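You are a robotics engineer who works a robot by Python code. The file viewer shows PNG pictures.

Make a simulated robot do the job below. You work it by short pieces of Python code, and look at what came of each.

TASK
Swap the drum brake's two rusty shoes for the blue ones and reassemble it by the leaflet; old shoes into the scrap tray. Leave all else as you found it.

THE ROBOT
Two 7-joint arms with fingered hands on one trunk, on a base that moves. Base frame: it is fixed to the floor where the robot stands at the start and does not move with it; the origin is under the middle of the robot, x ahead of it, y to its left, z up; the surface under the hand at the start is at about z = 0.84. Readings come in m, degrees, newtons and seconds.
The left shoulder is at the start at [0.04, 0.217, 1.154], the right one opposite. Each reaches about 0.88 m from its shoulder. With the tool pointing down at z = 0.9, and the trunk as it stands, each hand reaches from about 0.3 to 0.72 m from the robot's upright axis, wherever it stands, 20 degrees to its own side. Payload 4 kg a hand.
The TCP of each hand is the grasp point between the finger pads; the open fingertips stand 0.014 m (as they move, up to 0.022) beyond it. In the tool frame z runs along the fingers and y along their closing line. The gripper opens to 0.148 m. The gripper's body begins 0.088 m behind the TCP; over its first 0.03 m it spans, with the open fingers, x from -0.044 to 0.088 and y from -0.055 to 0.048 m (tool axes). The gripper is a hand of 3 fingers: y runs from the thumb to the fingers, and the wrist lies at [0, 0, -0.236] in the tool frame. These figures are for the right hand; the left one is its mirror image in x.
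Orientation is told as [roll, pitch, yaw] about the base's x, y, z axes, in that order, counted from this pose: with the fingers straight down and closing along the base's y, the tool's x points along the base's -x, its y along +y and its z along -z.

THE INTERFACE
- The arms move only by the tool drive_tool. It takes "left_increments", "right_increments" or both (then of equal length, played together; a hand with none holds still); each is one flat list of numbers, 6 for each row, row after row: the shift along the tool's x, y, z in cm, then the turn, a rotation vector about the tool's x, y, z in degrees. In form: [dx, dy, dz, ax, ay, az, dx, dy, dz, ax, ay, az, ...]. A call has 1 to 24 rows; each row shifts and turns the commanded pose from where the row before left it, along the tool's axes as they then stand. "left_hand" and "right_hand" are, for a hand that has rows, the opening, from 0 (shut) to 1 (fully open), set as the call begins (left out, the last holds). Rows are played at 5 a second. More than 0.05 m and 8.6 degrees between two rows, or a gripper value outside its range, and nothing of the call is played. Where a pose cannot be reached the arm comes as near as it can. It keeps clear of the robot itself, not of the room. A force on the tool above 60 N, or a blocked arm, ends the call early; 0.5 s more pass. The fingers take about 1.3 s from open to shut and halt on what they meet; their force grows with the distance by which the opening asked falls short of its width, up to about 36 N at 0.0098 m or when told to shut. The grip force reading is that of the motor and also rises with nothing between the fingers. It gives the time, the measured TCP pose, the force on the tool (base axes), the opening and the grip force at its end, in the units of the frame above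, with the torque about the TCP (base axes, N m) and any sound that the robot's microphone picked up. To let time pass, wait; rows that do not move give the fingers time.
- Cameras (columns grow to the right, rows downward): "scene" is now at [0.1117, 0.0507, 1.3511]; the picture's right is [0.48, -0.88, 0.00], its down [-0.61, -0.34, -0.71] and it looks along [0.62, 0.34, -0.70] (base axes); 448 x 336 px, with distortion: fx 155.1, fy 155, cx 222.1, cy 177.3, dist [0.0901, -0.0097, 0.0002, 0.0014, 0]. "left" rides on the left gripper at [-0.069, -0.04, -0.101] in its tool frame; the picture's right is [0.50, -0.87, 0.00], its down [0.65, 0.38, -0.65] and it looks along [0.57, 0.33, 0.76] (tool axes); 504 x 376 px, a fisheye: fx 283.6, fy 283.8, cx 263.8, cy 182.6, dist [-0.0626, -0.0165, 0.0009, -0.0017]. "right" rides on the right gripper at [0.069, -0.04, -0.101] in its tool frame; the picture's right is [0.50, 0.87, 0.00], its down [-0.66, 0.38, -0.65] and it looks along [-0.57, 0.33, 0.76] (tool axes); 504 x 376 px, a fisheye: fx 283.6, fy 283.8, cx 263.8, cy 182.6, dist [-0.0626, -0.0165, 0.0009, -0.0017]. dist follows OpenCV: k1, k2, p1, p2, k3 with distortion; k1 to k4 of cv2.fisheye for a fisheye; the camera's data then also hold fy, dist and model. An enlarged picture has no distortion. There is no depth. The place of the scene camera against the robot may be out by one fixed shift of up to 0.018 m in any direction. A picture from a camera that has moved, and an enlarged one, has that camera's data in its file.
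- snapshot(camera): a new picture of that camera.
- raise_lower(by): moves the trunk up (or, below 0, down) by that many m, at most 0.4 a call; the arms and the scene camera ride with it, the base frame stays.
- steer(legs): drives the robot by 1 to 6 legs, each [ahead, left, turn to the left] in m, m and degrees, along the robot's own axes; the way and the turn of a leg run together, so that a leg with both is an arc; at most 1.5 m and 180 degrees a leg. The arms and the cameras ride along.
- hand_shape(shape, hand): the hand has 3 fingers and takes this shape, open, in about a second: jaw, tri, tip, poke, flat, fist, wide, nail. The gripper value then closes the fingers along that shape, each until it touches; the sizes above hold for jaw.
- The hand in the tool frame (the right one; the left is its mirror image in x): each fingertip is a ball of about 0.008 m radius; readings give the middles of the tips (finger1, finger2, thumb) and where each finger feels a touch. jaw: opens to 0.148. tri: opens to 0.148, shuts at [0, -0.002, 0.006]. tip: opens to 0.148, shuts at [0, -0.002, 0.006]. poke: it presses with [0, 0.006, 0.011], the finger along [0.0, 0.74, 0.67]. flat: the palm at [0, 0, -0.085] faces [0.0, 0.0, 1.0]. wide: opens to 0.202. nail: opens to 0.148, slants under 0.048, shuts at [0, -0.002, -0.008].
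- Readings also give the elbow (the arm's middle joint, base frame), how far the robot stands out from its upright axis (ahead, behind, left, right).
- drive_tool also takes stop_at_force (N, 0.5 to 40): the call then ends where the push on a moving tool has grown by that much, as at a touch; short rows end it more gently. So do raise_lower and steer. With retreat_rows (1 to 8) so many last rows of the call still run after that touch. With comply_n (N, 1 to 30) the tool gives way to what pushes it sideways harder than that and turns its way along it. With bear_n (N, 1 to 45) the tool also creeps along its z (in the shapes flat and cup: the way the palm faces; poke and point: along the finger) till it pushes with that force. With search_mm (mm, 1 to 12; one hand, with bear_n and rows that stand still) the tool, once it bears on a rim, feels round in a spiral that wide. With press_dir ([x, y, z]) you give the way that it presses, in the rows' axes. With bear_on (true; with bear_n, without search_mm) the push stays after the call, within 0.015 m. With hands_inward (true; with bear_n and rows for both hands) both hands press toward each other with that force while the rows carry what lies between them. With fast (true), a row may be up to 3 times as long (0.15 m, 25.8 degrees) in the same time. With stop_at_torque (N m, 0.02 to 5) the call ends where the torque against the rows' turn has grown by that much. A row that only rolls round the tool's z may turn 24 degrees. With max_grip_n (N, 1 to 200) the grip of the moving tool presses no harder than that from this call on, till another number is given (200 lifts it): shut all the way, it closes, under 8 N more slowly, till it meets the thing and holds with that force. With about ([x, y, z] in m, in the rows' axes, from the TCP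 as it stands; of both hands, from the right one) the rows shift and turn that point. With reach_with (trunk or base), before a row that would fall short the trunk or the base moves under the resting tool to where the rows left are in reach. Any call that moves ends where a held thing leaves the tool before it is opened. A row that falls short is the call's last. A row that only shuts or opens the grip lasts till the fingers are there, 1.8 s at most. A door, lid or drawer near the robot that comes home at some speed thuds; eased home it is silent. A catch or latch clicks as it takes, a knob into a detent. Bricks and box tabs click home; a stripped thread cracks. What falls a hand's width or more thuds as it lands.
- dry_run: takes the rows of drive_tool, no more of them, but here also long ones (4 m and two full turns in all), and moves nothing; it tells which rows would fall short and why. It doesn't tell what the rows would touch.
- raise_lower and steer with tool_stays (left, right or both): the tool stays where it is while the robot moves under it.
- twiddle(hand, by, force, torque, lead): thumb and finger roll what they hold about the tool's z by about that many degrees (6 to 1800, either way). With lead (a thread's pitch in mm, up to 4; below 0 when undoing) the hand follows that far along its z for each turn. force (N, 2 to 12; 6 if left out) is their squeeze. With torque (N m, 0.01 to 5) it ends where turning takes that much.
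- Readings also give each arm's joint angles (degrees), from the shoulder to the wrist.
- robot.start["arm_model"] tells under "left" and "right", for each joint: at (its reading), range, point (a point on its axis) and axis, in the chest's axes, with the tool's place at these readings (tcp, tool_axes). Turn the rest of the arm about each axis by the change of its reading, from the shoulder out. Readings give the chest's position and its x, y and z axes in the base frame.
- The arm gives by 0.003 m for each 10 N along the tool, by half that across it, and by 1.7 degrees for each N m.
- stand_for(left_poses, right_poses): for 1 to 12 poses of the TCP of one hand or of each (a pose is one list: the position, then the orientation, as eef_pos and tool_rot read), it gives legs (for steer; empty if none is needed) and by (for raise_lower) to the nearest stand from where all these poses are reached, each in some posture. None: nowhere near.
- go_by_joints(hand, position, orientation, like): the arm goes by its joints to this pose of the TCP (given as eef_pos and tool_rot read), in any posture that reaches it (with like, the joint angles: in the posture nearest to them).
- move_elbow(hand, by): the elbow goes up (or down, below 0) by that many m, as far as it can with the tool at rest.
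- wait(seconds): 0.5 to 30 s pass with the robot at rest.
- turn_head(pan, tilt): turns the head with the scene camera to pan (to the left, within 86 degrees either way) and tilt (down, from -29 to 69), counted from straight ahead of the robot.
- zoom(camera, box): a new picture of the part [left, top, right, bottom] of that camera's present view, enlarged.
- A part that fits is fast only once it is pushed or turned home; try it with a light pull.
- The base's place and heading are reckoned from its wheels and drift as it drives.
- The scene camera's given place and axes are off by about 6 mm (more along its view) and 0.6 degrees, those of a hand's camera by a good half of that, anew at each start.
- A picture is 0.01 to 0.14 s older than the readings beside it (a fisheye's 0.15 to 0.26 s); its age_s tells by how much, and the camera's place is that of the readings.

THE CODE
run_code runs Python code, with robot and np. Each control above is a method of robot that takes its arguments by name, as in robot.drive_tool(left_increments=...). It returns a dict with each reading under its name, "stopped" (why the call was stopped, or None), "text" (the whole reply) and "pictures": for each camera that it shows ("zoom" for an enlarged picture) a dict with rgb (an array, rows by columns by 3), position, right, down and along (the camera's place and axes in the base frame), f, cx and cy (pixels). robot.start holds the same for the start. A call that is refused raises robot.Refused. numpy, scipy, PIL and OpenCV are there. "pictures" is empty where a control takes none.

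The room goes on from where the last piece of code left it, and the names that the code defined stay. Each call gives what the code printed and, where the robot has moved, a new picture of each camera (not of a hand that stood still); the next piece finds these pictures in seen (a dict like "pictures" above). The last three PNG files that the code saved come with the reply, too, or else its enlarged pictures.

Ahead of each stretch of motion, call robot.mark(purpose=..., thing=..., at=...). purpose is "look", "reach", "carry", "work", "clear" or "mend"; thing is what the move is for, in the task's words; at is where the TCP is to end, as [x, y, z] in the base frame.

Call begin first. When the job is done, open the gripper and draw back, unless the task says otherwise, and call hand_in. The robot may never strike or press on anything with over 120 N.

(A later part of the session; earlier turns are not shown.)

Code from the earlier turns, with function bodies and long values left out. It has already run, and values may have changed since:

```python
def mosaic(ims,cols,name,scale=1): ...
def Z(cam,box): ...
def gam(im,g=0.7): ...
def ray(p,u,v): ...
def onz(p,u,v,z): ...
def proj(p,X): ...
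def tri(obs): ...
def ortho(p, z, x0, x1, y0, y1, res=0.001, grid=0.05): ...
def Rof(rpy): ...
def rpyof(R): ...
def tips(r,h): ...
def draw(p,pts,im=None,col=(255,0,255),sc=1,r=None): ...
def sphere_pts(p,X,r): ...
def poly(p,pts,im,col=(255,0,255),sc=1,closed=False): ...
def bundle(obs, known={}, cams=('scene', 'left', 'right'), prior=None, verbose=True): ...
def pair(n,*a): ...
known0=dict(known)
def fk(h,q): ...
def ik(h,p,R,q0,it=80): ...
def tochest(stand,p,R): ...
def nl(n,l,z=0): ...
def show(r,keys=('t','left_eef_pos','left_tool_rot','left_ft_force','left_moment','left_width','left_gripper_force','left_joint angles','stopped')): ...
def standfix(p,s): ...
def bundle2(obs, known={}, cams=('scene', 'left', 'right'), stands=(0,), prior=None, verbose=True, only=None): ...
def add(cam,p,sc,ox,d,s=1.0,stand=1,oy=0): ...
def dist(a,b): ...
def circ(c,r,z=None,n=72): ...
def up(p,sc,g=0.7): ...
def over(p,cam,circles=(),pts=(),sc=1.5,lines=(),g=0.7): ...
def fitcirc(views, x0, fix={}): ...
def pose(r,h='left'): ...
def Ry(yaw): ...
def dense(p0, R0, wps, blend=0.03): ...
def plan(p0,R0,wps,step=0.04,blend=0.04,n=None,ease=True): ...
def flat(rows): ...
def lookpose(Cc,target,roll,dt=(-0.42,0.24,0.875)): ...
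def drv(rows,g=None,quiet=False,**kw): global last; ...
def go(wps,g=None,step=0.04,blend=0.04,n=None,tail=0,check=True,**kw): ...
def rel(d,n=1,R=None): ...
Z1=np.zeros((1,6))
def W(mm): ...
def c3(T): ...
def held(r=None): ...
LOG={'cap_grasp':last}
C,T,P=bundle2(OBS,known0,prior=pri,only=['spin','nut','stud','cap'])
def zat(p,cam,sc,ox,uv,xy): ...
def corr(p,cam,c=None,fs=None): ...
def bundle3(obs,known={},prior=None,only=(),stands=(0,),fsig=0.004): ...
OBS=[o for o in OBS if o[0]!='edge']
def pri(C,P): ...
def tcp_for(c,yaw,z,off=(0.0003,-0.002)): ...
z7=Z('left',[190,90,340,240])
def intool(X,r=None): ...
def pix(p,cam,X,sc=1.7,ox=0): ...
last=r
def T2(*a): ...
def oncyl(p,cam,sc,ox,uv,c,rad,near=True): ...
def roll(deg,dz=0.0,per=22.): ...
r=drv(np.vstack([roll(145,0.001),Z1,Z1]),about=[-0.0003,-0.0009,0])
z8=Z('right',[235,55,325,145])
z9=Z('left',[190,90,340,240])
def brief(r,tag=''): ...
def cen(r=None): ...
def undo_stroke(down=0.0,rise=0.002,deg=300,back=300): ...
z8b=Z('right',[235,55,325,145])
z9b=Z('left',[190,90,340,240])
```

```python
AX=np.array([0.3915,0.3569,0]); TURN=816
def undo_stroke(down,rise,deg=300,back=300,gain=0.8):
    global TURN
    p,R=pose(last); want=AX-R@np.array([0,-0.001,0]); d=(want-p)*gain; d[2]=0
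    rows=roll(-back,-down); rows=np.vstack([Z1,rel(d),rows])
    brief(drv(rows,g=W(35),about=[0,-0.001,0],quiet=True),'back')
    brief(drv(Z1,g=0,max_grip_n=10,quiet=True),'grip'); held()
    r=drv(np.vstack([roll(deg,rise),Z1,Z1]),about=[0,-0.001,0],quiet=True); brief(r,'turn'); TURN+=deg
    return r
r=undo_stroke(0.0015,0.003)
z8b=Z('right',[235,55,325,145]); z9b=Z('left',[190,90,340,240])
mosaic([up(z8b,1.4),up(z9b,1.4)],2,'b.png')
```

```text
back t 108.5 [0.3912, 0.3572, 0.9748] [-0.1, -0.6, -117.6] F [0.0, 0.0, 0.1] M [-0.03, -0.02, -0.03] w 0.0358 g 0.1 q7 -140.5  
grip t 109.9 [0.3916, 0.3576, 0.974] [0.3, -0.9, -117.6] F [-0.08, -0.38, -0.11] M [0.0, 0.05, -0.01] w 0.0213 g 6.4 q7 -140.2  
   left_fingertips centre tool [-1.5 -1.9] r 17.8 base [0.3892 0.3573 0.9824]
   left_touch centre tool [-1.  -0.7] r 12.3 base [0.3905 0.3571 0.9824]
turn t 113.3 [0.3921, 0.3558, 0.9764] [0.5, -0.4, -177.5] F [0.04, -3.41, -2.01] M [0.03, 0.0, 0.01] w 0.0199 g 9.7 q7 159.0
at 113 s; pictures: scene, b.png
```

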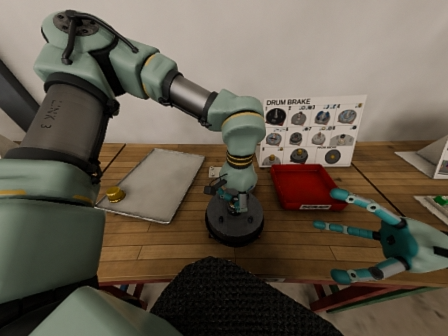

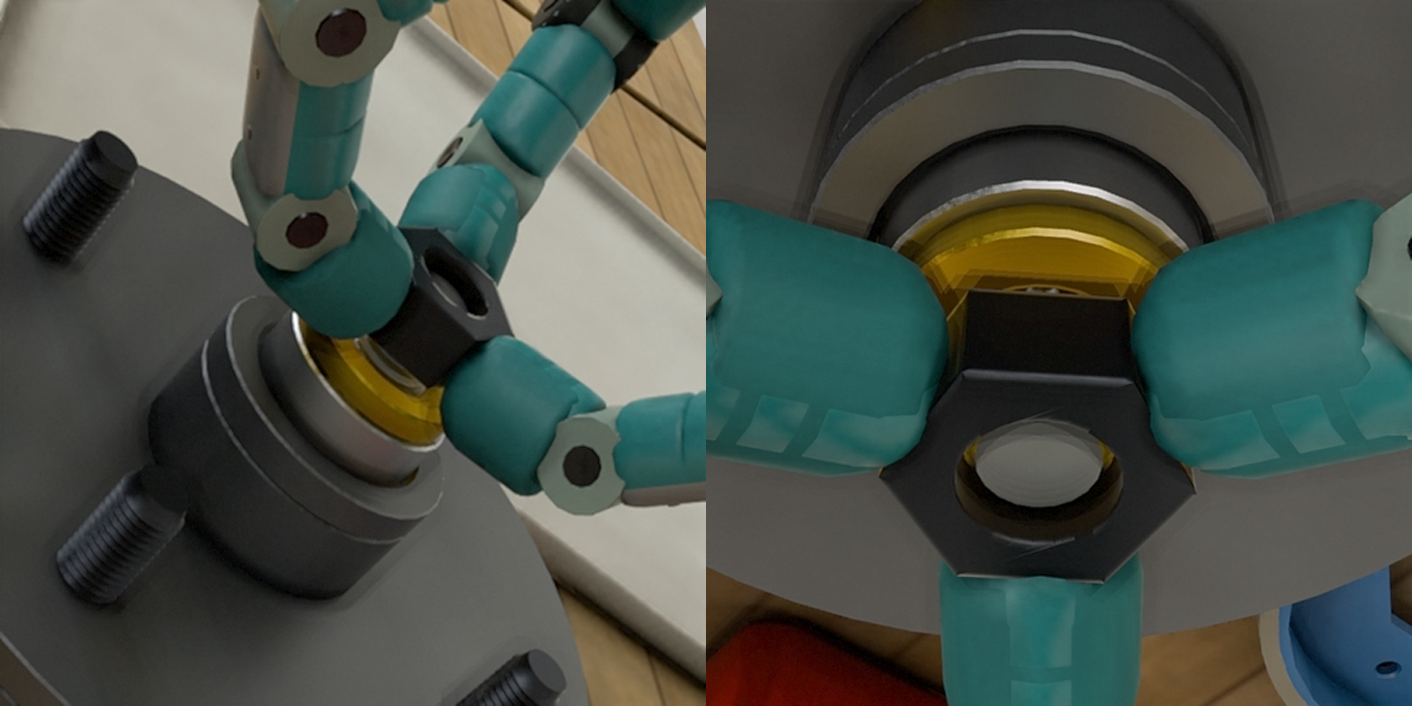

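```python
for k in range(2):
    r=undo_stroke(0.0022,0.0035,gain=0.5)
    if r['stopped'] or r['left_mean force'][2]>-1.3: break
print(TURN)
z8b=Z('right',[235,55,325,145]); z9b=Z('left',[190,90,340,240])
mosaic([up(z8b,1.4),up(z9b,1.4)],2,'b.png')
```

```text
back t 118.3 [0.3917, 0.3582, 0.9744] [0.0, -0.6, -117.6] F [-0.6, 0.7, 0.6] M [0.02, -0.02, -0.01] w 0.034 g 0.1 q7 -140.5  
grip t 119.6 [0.3914, 0.3584, 0.9738] [0.0, -0.6, -117.5] F [0.22, -0.17, 0.44] M [-0.02, 0.0, -0.05] w 0.0219 g 7.1 q7 -140.2  
   left_fingertips centre tool [-1.  0.] r 17.7 base [0.391  0.3576 0.9827]
   left_touch centre tool [-0.5  0.2] r 12.2 base [0.3914 0.358  0.9827]
turn t 123.1 [0.3914, 0.3572, 0.9756] [0.3, -0.2, -177.6] F [2.78, -1.75, -1.43] M [0.02, -0.02, -0.03] w 0.0198 g 10.1 q7 159.4  
back t 127.7 [0.3908, 0.3567, 0.9742] [0.0, -0.7, -117.8] F [-0.4, 0.4, 0.2] M [0.02, 0.01, -0.01] w 0.0358 g 0.1 q7 -140.5  
grip t 129.2 [0.3919, 0.3567, 0.9731] [0.0, -0.6, -117.5] F [0.46, -0.47, -0.1] M [-0.02, 0.03, 0.01] w 0.021 g 7.0 q7 -140.1  
   left_fingertips centre tool [-0.6 -0.4] r 17.8 base [0.3913 0.3564 0.9813]
   left_touch centre tool [-0.8 -0.2] r 12.2 base [0.3913 0.3561 0.9808]
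turn t 132.8 [0.3911, 0.3569, 0.9766] [0.7, -0.2, -177.7] F [-0.18, -1.86, -0.3] M [0.02, -0.04, 0.0] w 0.0205 g 6.9 q7 158.9  
1716
at 133 s; pictures: scene, b.png
```

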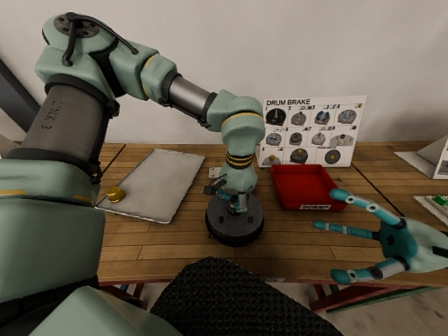

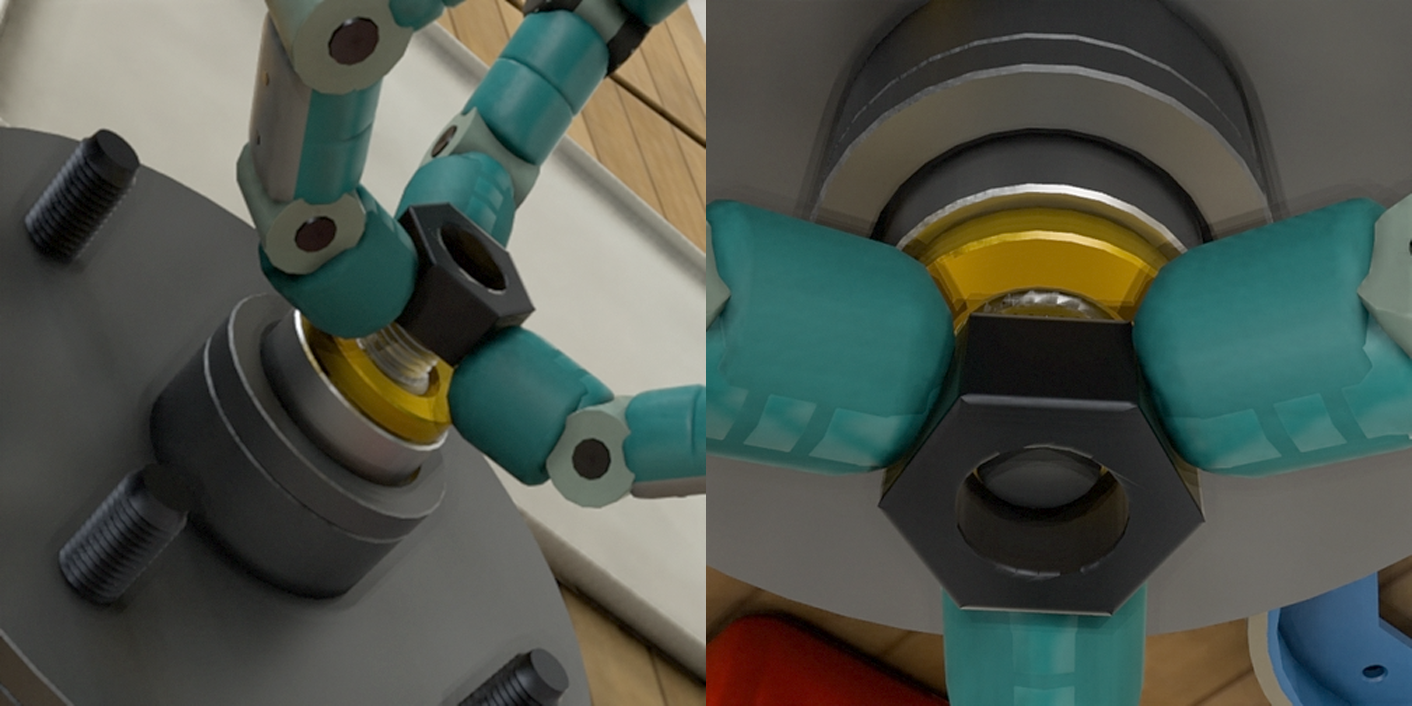

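```python
robot.mark(purpose='carry',thing='spindle nut',at=[0.352,0.76,0.845])
r=drv(rel([0,0,0.018],4),stop_at_force=4); held()
z8b=Z('right',[235,45,325,135]); z9b=Z('left',[190,90,340,240])
mosaic([up(z8b,1.7),up(z9b,1.7)],2,'b.png'); print(r['left_fingertips'])
```

```text
{'t': 134.0, 'eef_pos': [0.3912, 0.357, 0.9936], 'tool_rot': [0.7, -0.3, -177.9], 'ft_force': [0.3, -0.9, -0.2], 'moment': [-0.01, 0.0, 0.02], 'width': 0.0201, 'gripper_force': 7.0, 'joint angles': [-59.6, 144.0, 67.4, 125.6, -96.9, 86.4, 157.0], 'stopped': None}
  | left_touch: [[-0.0102, 0.0062, -0.0079], [0.0098, 0.0049, -0.0094], [0.0004, -0.013, -0.0075]] / left joints allow a turn about the tool's z of: [330.0, -10.0]
   left_fingertips centre tool [-0.8 -1.7] r 17.8 base [0.3904 0.3588 1.0016]
   left_touch centre tool [-0.6 -1. ] r 12.0 base [0.3906 0.3581 1.0019]
[[-0.0152, 0.0088, -0.0076], [0.0147, 0.0072, -0.0086], [0.0001, -0.0195, -0.0079]]
at 134 s; pictures: scene, left, b.png
```

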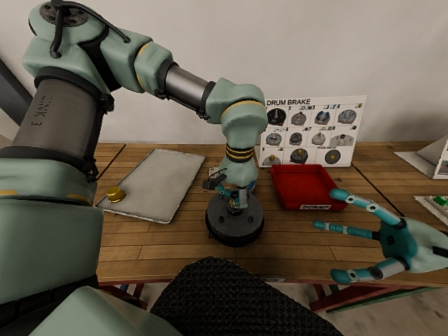

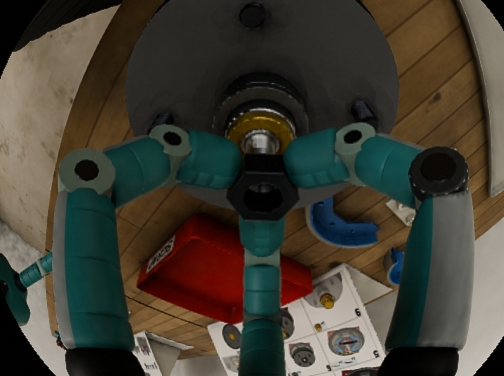

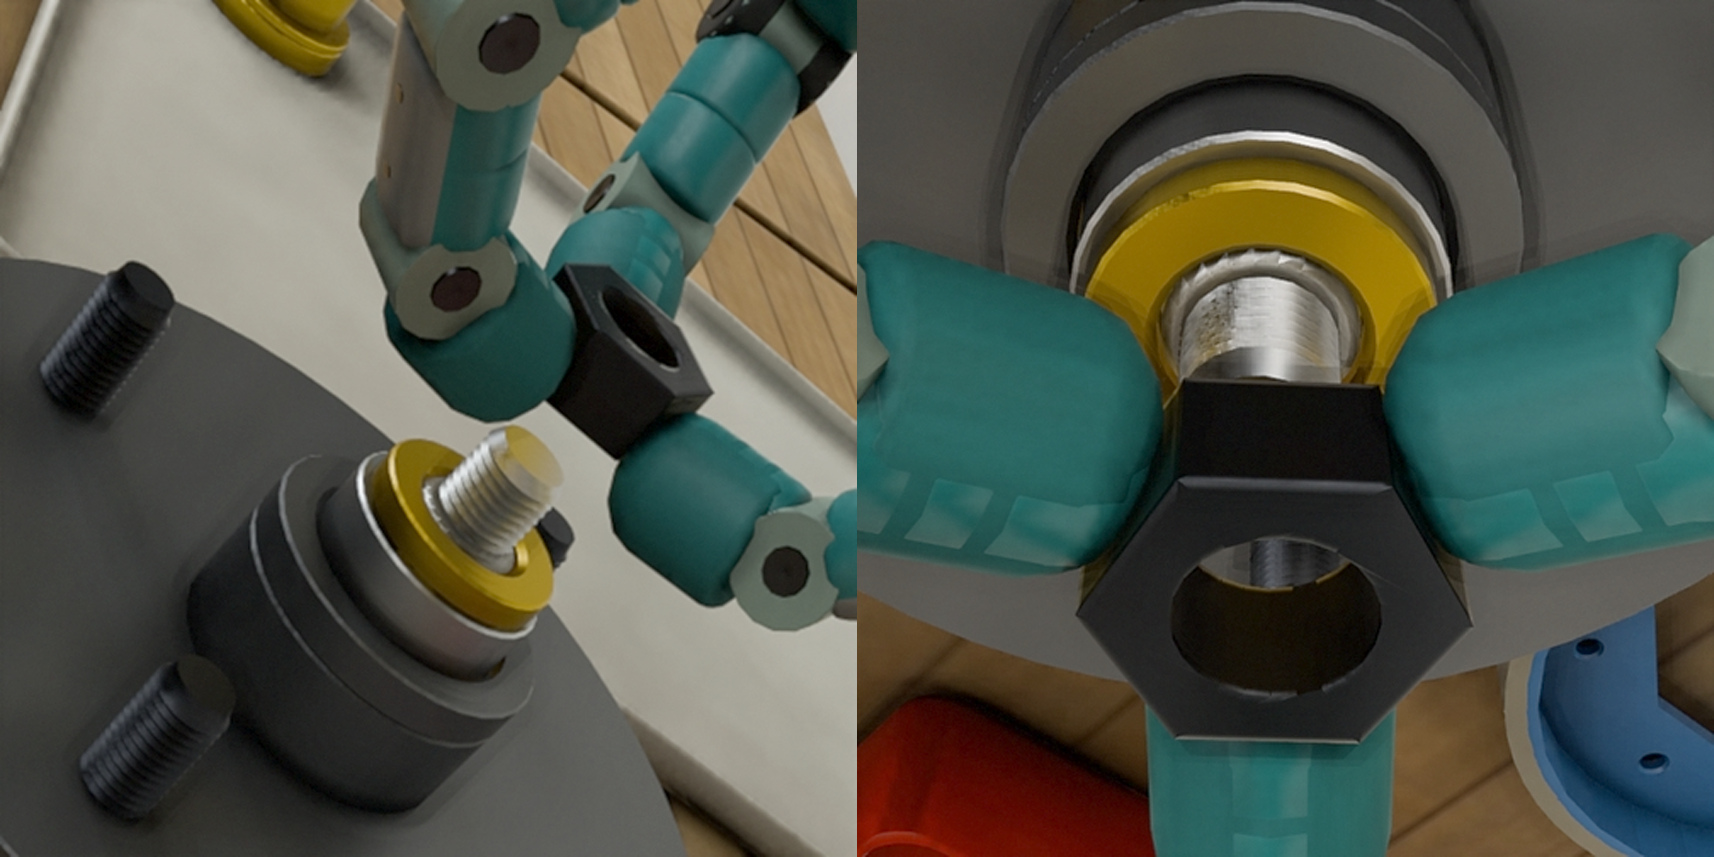

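```python
add('left',z9,1.7,857,{'spin':(1274,578)},1.5)
add('left',z9b,1.7,857,{'h13':(1588,647),'p07':(1654,762)},1.2)
def Ryc(yaw): return Ry(yaw)
p,R=pose(last)
go([([p[0],p[1]+0.005,1.015],Ry(180)),([0.356,0.72,0.93],Ry(120)),([0.356,0.75,0.858],Ry(120))],step=0.045,blend=0.02)
r=drv(rel([0,0,-0.02],8),stop_at_force=2.5,quiet=True); brief(r); LOG['nut_place']=last
z1=Z('scene',[90,170,165,226]); z2=Z('left',[190,90,340,240]); z3=Z('right',[235,65,319,149])
mosaic([up(z1,1.7),up(z2,1.4)],2,'a.png'); mosaic([up(z3,2,0.6)],1,'b.png')
```

```text
{'t': 137.9, 'eef_pos': [0.3546, 0.7499, 0.8604], 'tool_rot': [0.0, 0.0, 120.2], 'ft_force': [-0.2, -0.4, -1.0], 'moment': [0.04, 0.01, -0.01], 'width': 0.0202, 'gripper_force': 7.1, 'joint angles': [-33.5, 75.0, 35.4, 115.1, -140.9, 118.3, 14.1], 'stopped': None}
  | left_touch: [[-0.0103, 0.0051, -0.0099], [0.0102, 0.0035, -0.0095], [0.0001, -0.0142, -0.0082]] / left joints allow a turn about the tool's z of: [190.0, -170.0]
  rows 12 err mm [-1.4 -0.1  2.4] deg [0.  0.  0.2]
 t 140.2 [0.3557, 0.7488, 0.8422] [0.0, 0.0, 120.2] F [0.1, 0.2, -0.4] M [0.0, 0.0, 0.0] w 0.0208 g 7.7 q7 15.6 STOP stopped in row 8 (left hand): the force on the tool changed by as much
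at 140 s; pictures: scene, left, a.png, b.png
```

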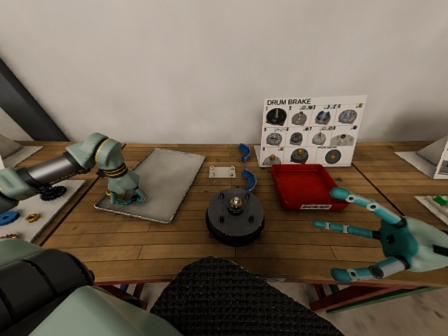

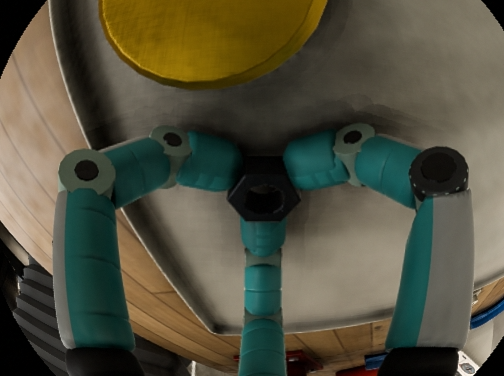

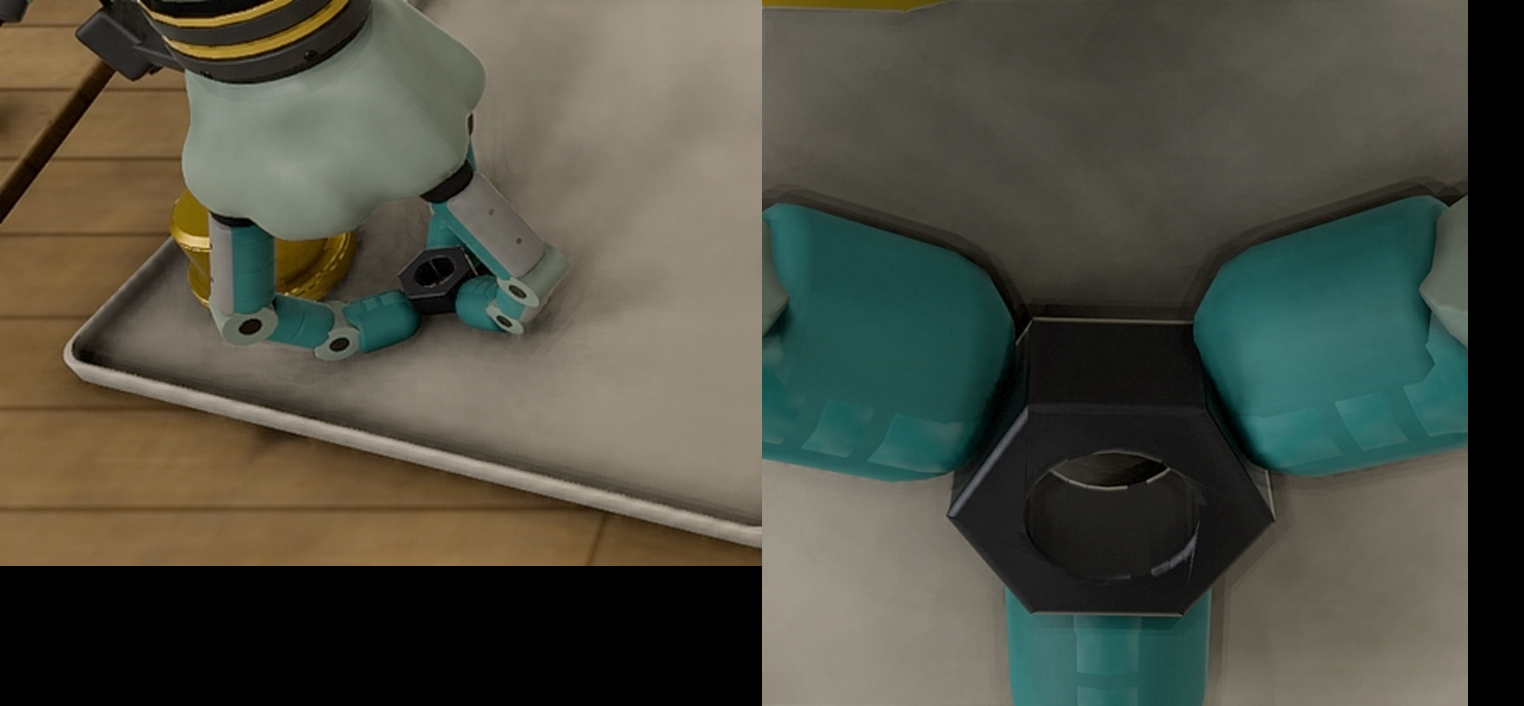

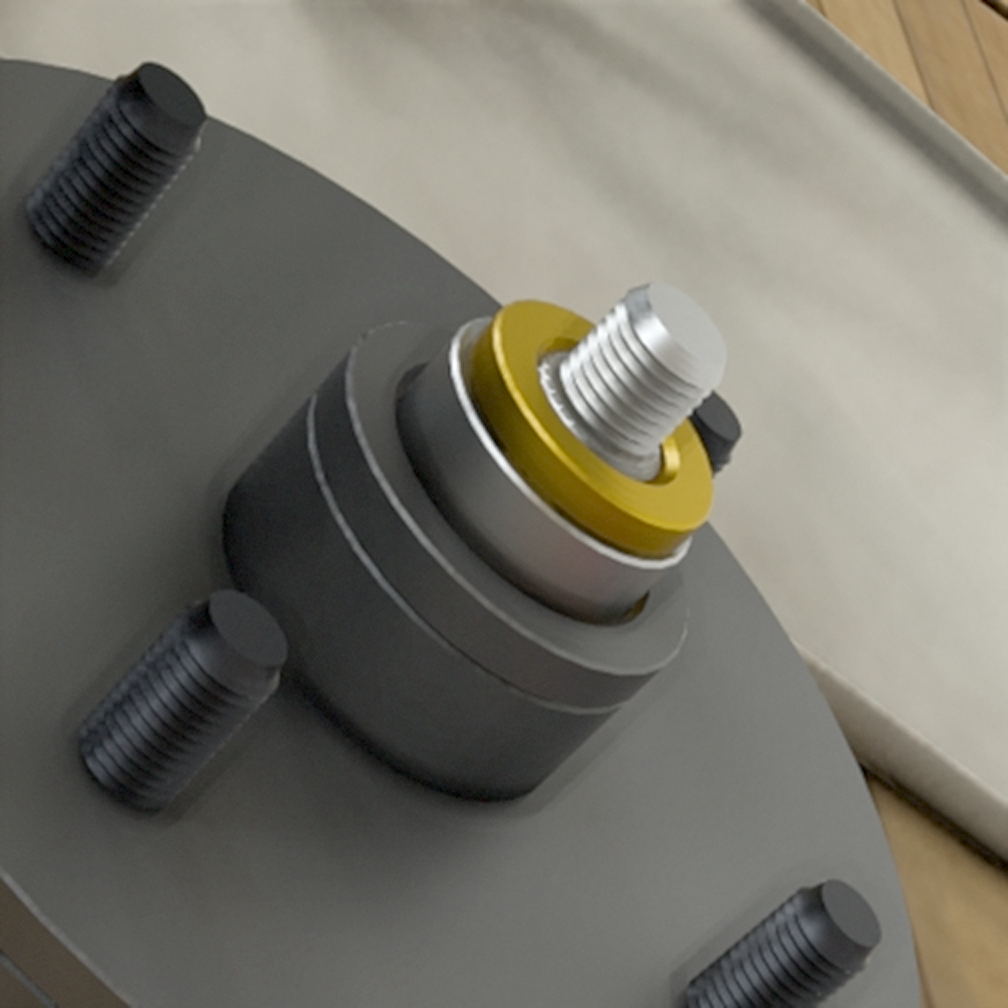

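```python
def pri(C,P): return [(P['p10'][2]-0.84)/0.004]+[(P['stud%d'%i][2]-P['stud0'][2])/0.0002 for i in (1,2,3)]+[(P['p0%d'%i][2]-P['p00'][2])/0.0003 for i in (1,2,3)]+[(P[k][2]-P['p07'][2])/0.0003 for k in ('p06','p08','p09','h13','h23')]+list((np.mean([P['stud%d'%i] for i in range(4)],0)-P['spin'])[:2]/0.0003)+list((P['spin']-AX)[:2]/0.0003)
add('left',z7,1.7,857,{'spin':(1315,597),'nut20':(1214,466),'nut320':(1414,464),'nut260':(1500,586),'nut200':(1402,696),'nut140':(1228,700),'nut80':(1128,593)},1.5)
add('right',z3,2,0,{'spin':(685,322),'stud0':(169,94),'stud1':(246,631),'stud3':(848,914),'stud2':(718,418)},1.5)
bundle3(OBS,known0,pri,only=['spin','stud','cap','p0','h'])
BC=P['spin'].copy(); fx={0:BC[0],1:BC[1]}
print('washer top',fitcirc([(z3,'right',2,0,[(500,312),(497,360),(540,432),(600,492),(660,525),(700,520),(530,300),(712,480)])],[0,0,0.97,0.016],fx))
print('bearing top',fitcirc([(z3,'right',2,0,[(465,325),(452,365),(490,450),(560,522),(640,562),(685,550)])],[0,0,0.965,0.018],fx))
print('hub top',fitcirc([(z3,'right',2,0,[(380,325),(347,385),(385,480),(470,582),(570,655),(650,672),(684,630)])],[0,0,0.955,0.025],fx))
print('hub foot',fitcirc([(z3,'right',2,0,[(222,520),(240,590),(340,725),(430,785),(500,799)])],[0,0,0.94,0.025],fx))
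def tcp_for(c,yaw,z,off=(0,-0.0005)):
    R=Ry(yaw); p=np.array([c[0],c[1],z])-R@np.array([off[0],off[1],0]); return p,R
robot.mark(purpose='clear',thing='spindle nut',at=[0.356,0.749,0.89])
drv(Z1,g=W(42),quiet=True)
robot.mark(purpose='reach',thing='washer',at=[BC[0],BC[1],0.962])
p,R=pose(last)
go([([p[0],p[1],0.90],Ry(120)),([0.39,0.42,1.015],Ry(145)),tcp_for(BC,150,1.0),tcp_for(BC,150,0.972)],step=0.045,blend=0.025)
z1=Z('right',[235,55,325,145]); z2=Z('left',[190,90,340,240]); print(last['left_fingertips'])
mosaic([up(z1,1.7),up(z2,1.7)],2,'b.png')
```

```text
scene [ 4.84 -4.07  6.42] [-0.2   0.71  0.32] f-0.06% sd [1.  0.9 1.7]
left [ 0.66 -1.51 10.5 ] [0.26 0.16 0.24] f+0.06% sd [0.4 0.5 0.8]
right [ 2.62  0.29 -1.81] [ 0.22 -0.19 -0.02] f-0.06% sd [0.6 0.7 1.1]
stand 0 [-0.77  1.14] 0.046
cap [0.3905 0.3564 0.992 ] sd [0.3 0.3 0.6]
h13 [0.5609 0.3428 0.8557] sd [0.9 0.5 0.9]
h23 [0.7709 0.4106 0.8557] sd [1.9 1.1 1. ]
p00 [0.6319 0.5412 0.8538] sd [1.2 1.1 1. ]
p01 [0.6664 0.4499 0.8538] sd [1.3 0.9 1. ]
p02 [0.5927 0.5203 0.8538] sd [1. 1. 1.]
p03 [0.6232 0.4403 0.8538] sd [1.1 0.8 1. ]
p04 [0.5737 0.5331 0.8422] sd [1.1 1.2 1.4]
p05 [0.6166 0.4181 0.8431] sd [1.2 0.9 1.3]
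p06 [0.632  0.3634 0.8556] sd [1.  0.6 0.9]
p07 [0.6034 0.3431 0.8557] sd [0.9 0.5 0.9]
p08 [0.8366 0.4436 0.8556] sd [1.9 1.  1. ]
p09 [0.8053 0.4145 0.8557] sd [1.9 1.  1. ]
spin [0.391  0.3566 0.9849] sd [0.2 0.2 0.5]
stud0 [0.3364 0.3815 0.9553] sd [0.3 0.3 0.5]
stud1 [0.3665 0.3021 0.9552] sd [0.3 0.3 0.5]
stud2 [0.4161 0.4113 0.9553] sd [0.3 0.3 0.5]
stud3 [0.4456 0.3318 0.9554] sd [0.3 0.3 0.5]
rms 0.71 worst [('stud3', 'right', 2.2), ('right2', 'scene', 1.9), ('cap', 'left', 1.8), ('left0', 'scene', 1.7), ('right0', 'scene', 1.5)] shot rms [0.26 0.24 0.1  0.75 0.66 0.23]
washer top (array([0.391 , 0.3566, 0.9707, 0.0158]), 0.15)
bearing top (array([0.391 , 0.3566, 0.9657, 0.0173]), 0.39)
hub top (array([0.391 , 0.3566, 0.9572, 0.0247]), 0.44)
hub foot (array([0.391 , 0.3566, 0.9339, 0.0252]), 0.27)
{'t': 146.1, 'eef_pos': [0.391, 0.3591, 0.9714], 'tool_rot': [-0.1, -0.1, 150.0], 'ft_force': [-1.0, 0.4, -0.1], 'moment': [-0.04, 0.0, 0.0], 'width': 0.0423, 'gripper_force': 0.1, 'joint angles': [-58.0, 146.3, 60.6, 126.6, -96.3, 79.1, 128.1], 'stopped': None}
  | left joints allow a turn about the tool's z of: [300.0, -40.0]
  rows 13 err mm [ 0.3  3.  -0.6] deg [ 0.14  0.04 -0.  ]
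[[-0.0254, 0.0156, -0.0073], [0.0268, 0.0147, -0.0077], [0.0003, -0.0288, -0.0077]]
at 146 s; pictures: scene, left, b.png
```

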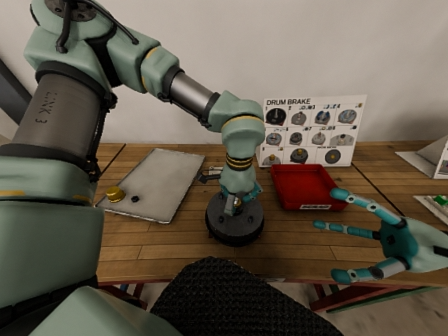

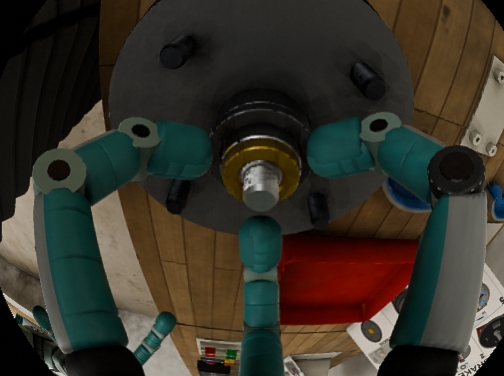

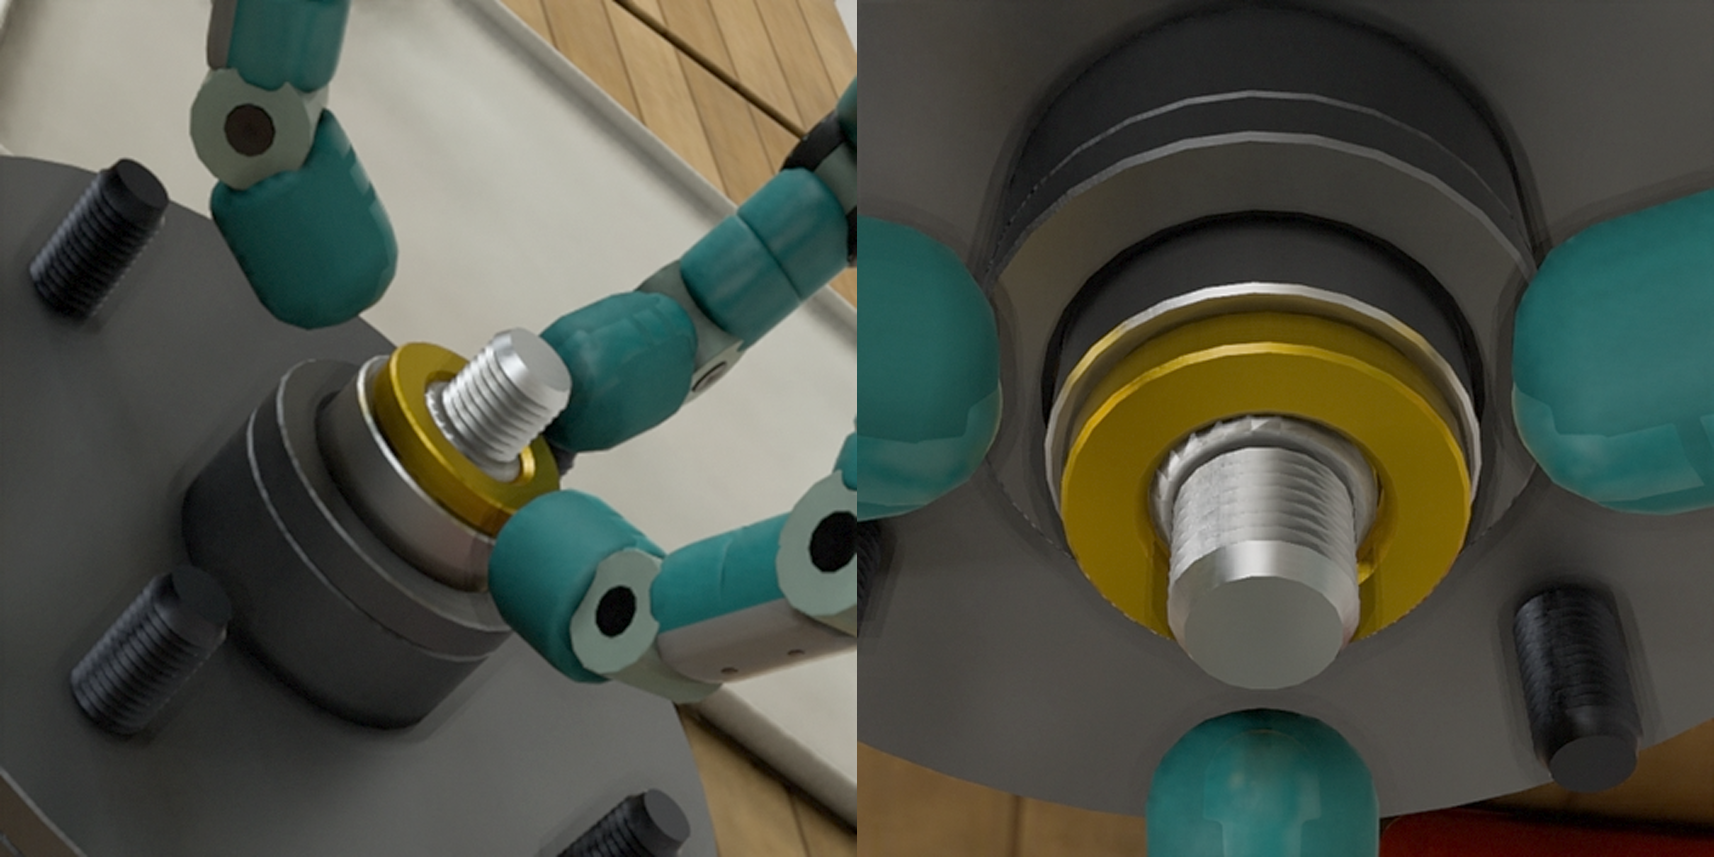

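```python
add('left',z2,1.7,857,{'spin':(1263,636),'stud1':(1593,762)} if False else {'spin':(1263,636)},1.5)
go([tcp_for(BC,150,0.963)],n=2,quiet=True); brief(last)
r=drv(Z1,g=0,max_grip_n=7,quiet=True); brief(r); print(r['left_fingertips'],r.get('left_touch')); held()
z1=Z('right',[235,55,325,145]); z2=Z('left',[190,90,340,240])
mosaic([up(z1,1.7),up(z2,1.7)],2,'b.png')
```

```text
rows 2 err mm [ 0.3 -0.3  0.1] deg [ 0.09 -0.05 -0.  ]
 t 147.2 [0.391, 0.3558, 0.9631] [-0.1, 0.0, 150.0] F [0.6, 0.1, -0.4] M [0.01, -0.03, 0.04] w 0.0423 g 0.0 q7 129.0  
 t 148.4 [0.3896, 0.3535, 0.9633] [-0.1, 0.0, 150.0] F [-0.52, 0.01, 0.43] M [0.02, -0.02, 0.02] w 0.0307 g 5.3 q7 129.0  
[[-0.0195, 0.0112, -0.0081], [0.0184, 0.0096, -0.0092], [0.0003, -0.0251, -0.0098]] [[-0.0154, 0.0065, -0.0034], [0.0133, 0.0082, -0.0029], [-0.0004, -0.0206, -0.0025]]
   left_fingertips centre tool [-1.1 -2.3] r 22.8 base [0.3898 0.356  0.9723]
   left_touch centre tool [-0.4 -2.9] r 17.7 base [0.3907 0.3562 0.9662]
at 148 s; pictures: scene, left, b.png
```

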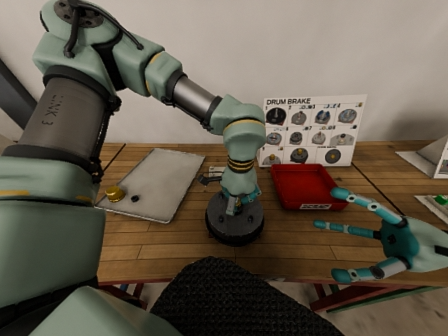

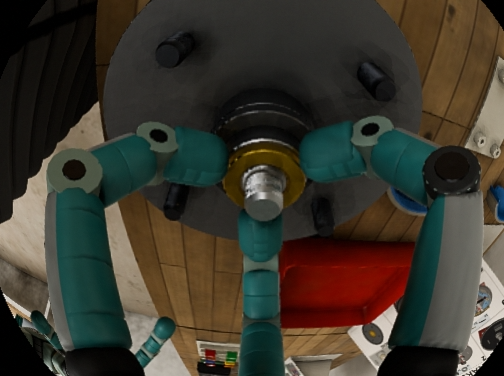

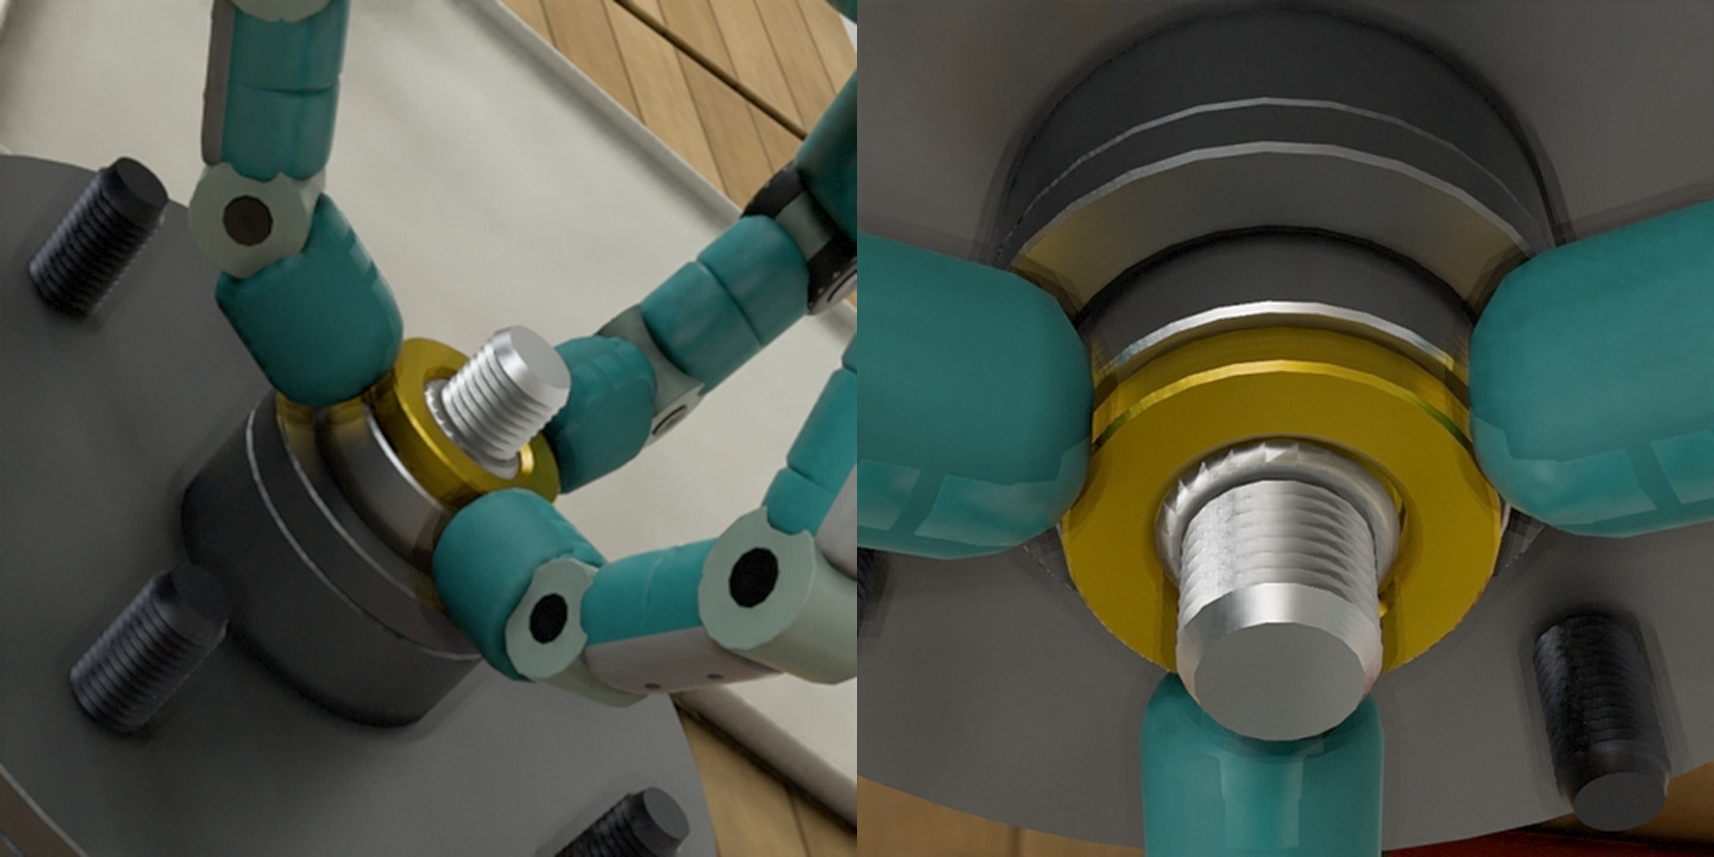

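```python
drv(np.vstack([Z1,rel([0.0005,0.001,0.0022])]),g=W(38),quiet=True); brief(last)
r=drv(Z1,g=0,max_grip_n=7,quiet=True); brief(r); print(r['left_fingertips'],r.get('left_touch')); held()
z1=Z('right',[235,55,325,145]); z2=Z('left',[190,90,340,240])
mosaic([up(z1,1.4),up(z2,1.4)],2,'b.png')
```

```text
t 149.9 [0.3908, 0.3552, 0.966] [-0.1, 0.0, 150.0] F [-0.1, 0.7, 0.4] M [0.0, 0.02, -0.01] w 0.039 g 0.0 q7 128.7  
 t 151.3 [0.3907, 0.3551, 0.966] [-0.1, -0.1, 150.0] F [-0.09, -0.12, 0.42] M [-0.01, 0.0, -0.03] w 0.0296 g 5.0 q7 128.7  
[[-0.0194, 0.0109, -0.0087], [0.0177, 0.0101, -0.0093], [0.0004, -0.0242, -0.0077]] [[-0.0145, 0.0079, -0.0043], [0.0134, 0.0076, -0.0039], [0.0001, -0.0179, -0.003]]
   left_fingertips centre tool [-1.1 -1.9] r 22.3 base [0.3907 0.3573 0.9746]
   left_touch centre tool [-0.6 -1.3] r 16.6 base [0.3908 0.3565 0.9697]
at 151 s; pictures: scene, b.png
```

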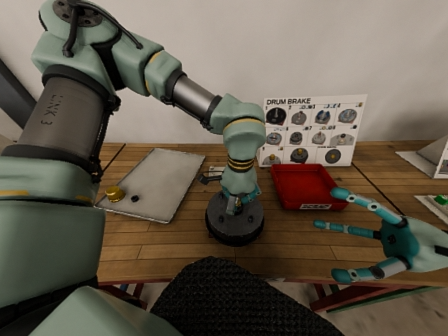

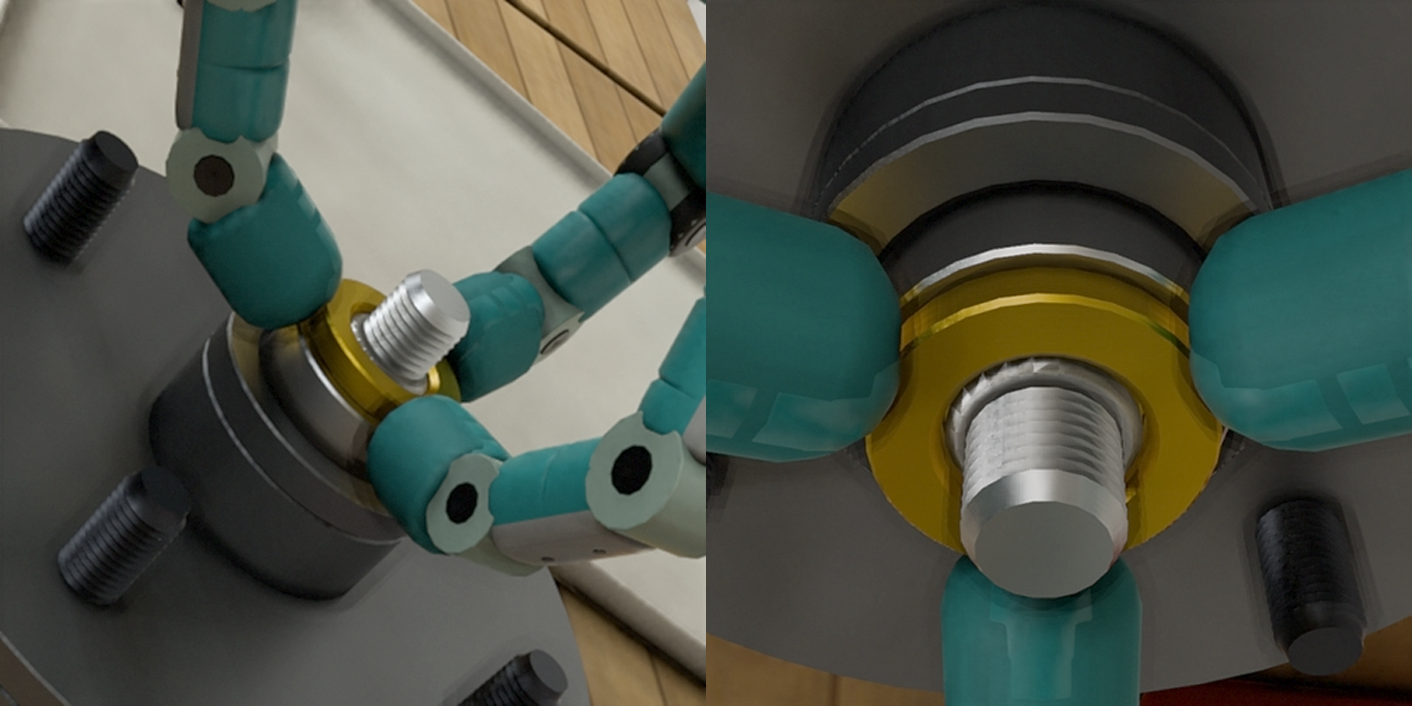

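```python
LOG['washer_grasp']=last
robot.mark(purpose='carry',thing='washer',at=[0.36,0.685,0.843])
r=drv(np.vstack([rel([0,0,0.006],3),rel([0,0,0.02],4)]),stop_at_force=6,quiet=True); brief(r); held()
z1=Z('right',[235,45,325,135]); z2=Z('left',[190,90,340,240])
mosaic([up(z1,1.7),up(z2,1.7)],2,'b.png')
```

```text
t 153.5 [0.3891, 0.3559, 0.9905] [-0.1, -0.1, 150.0] F [0.5, -0.6, -1.2] M [0.0, 0.0, 0.02] w 0.0293 g 6.8 q7 125.6  
   left_fingertips centre tool [-0.7 -2.1] r 22.5 base [0.3896 0.3581 0.9988]
   left_touch centre tool [-0.4 -0.7] r 17.5 base [0.3891 0.3567 0.9931]
at 154 s; pictures: scene, left, b.png
```

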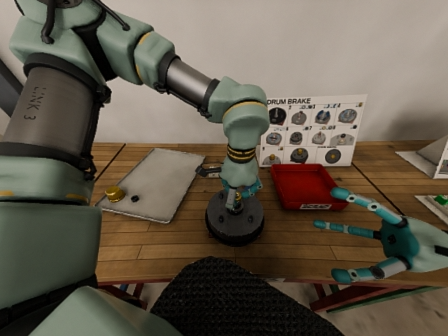

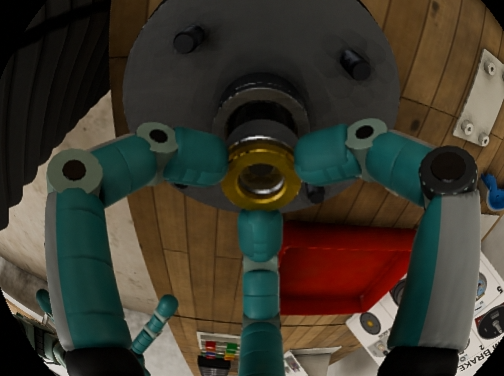

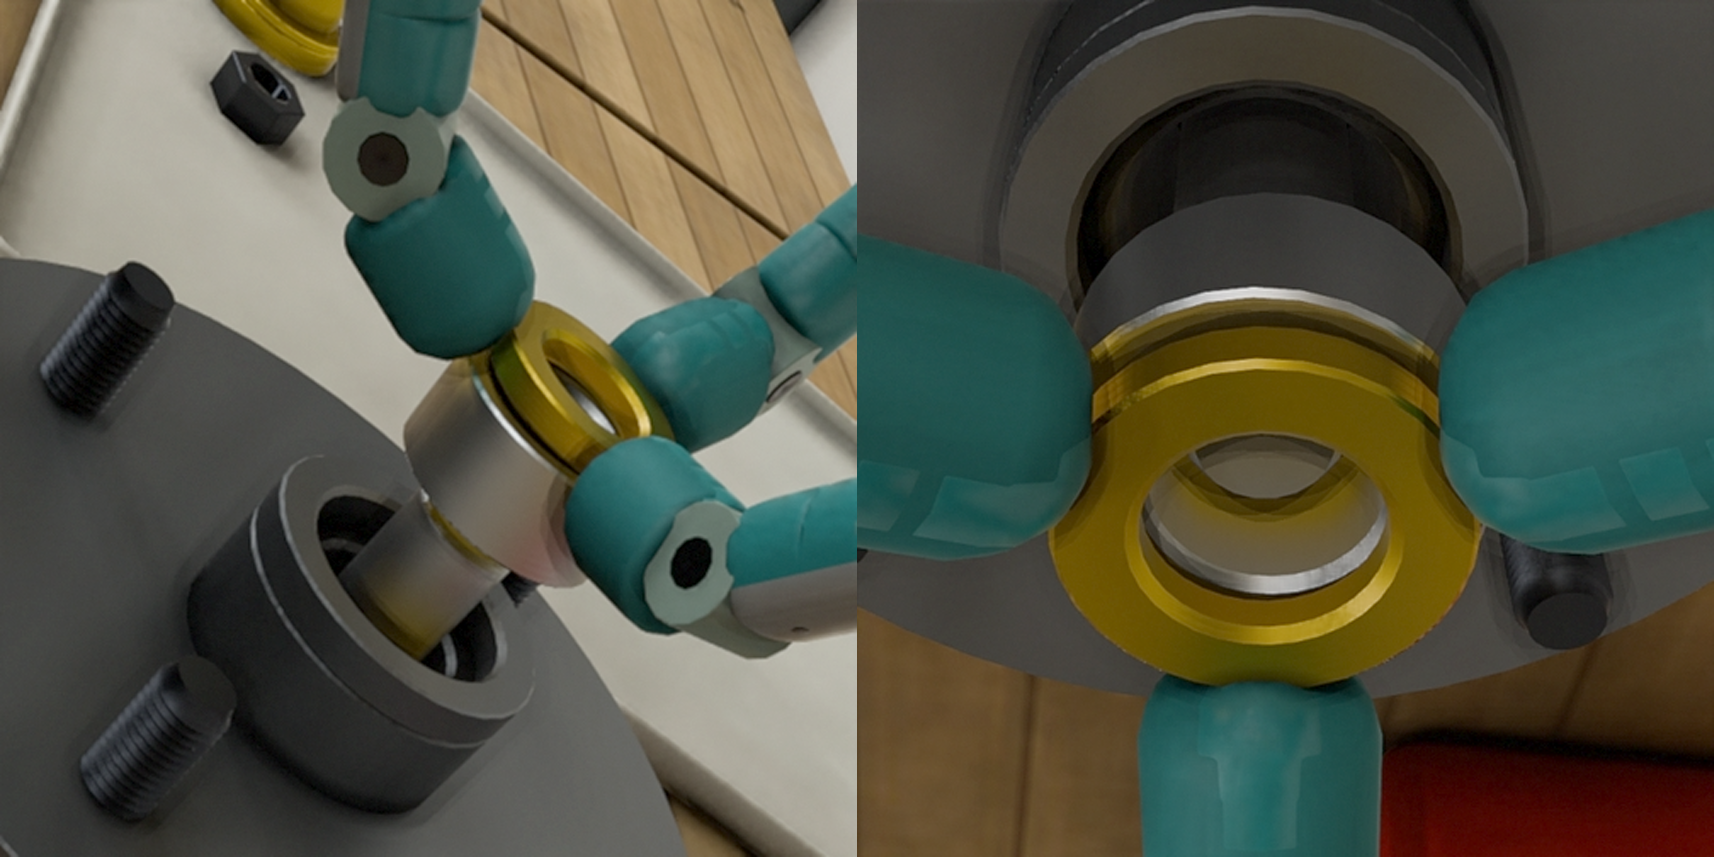

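```python
robot.mark(purpose='mend',thing='outer bearing and washer',at=[0.3907,0.3555,0.962])
r=drv(np.vstack([rel([0.0012,-0.0003,-0.002]),rel([0,0,-0.022],6)]),stop_at_force=4,quiet=True); brief(r); held()
z1=Z('right',[235,55,325,145]); z2=Z('left',[190,90,340,240])
mosaic([up(z1,1.4),up(z2,1.4)],2,'b.png')
```

```text
t 155.3 [0.3928, 0.3559, 0.9676] [-0.1, -0.1, 150.0] F [-1.6, 0.3, 0.6] M [-0.02, 0.02, 0.0] w 0.0293 g 7.3 q7 128.3  
   left_fingertips centre tool [-0.3 -1.9] r 22.7 base [0.3935 0.3577 0.9765]
   left_touch centre tool [-1.9 -1.3] r 16.8 base [0.3918 0.358  0.9701]
at 155 s; pictures: scene, left, b.png
```

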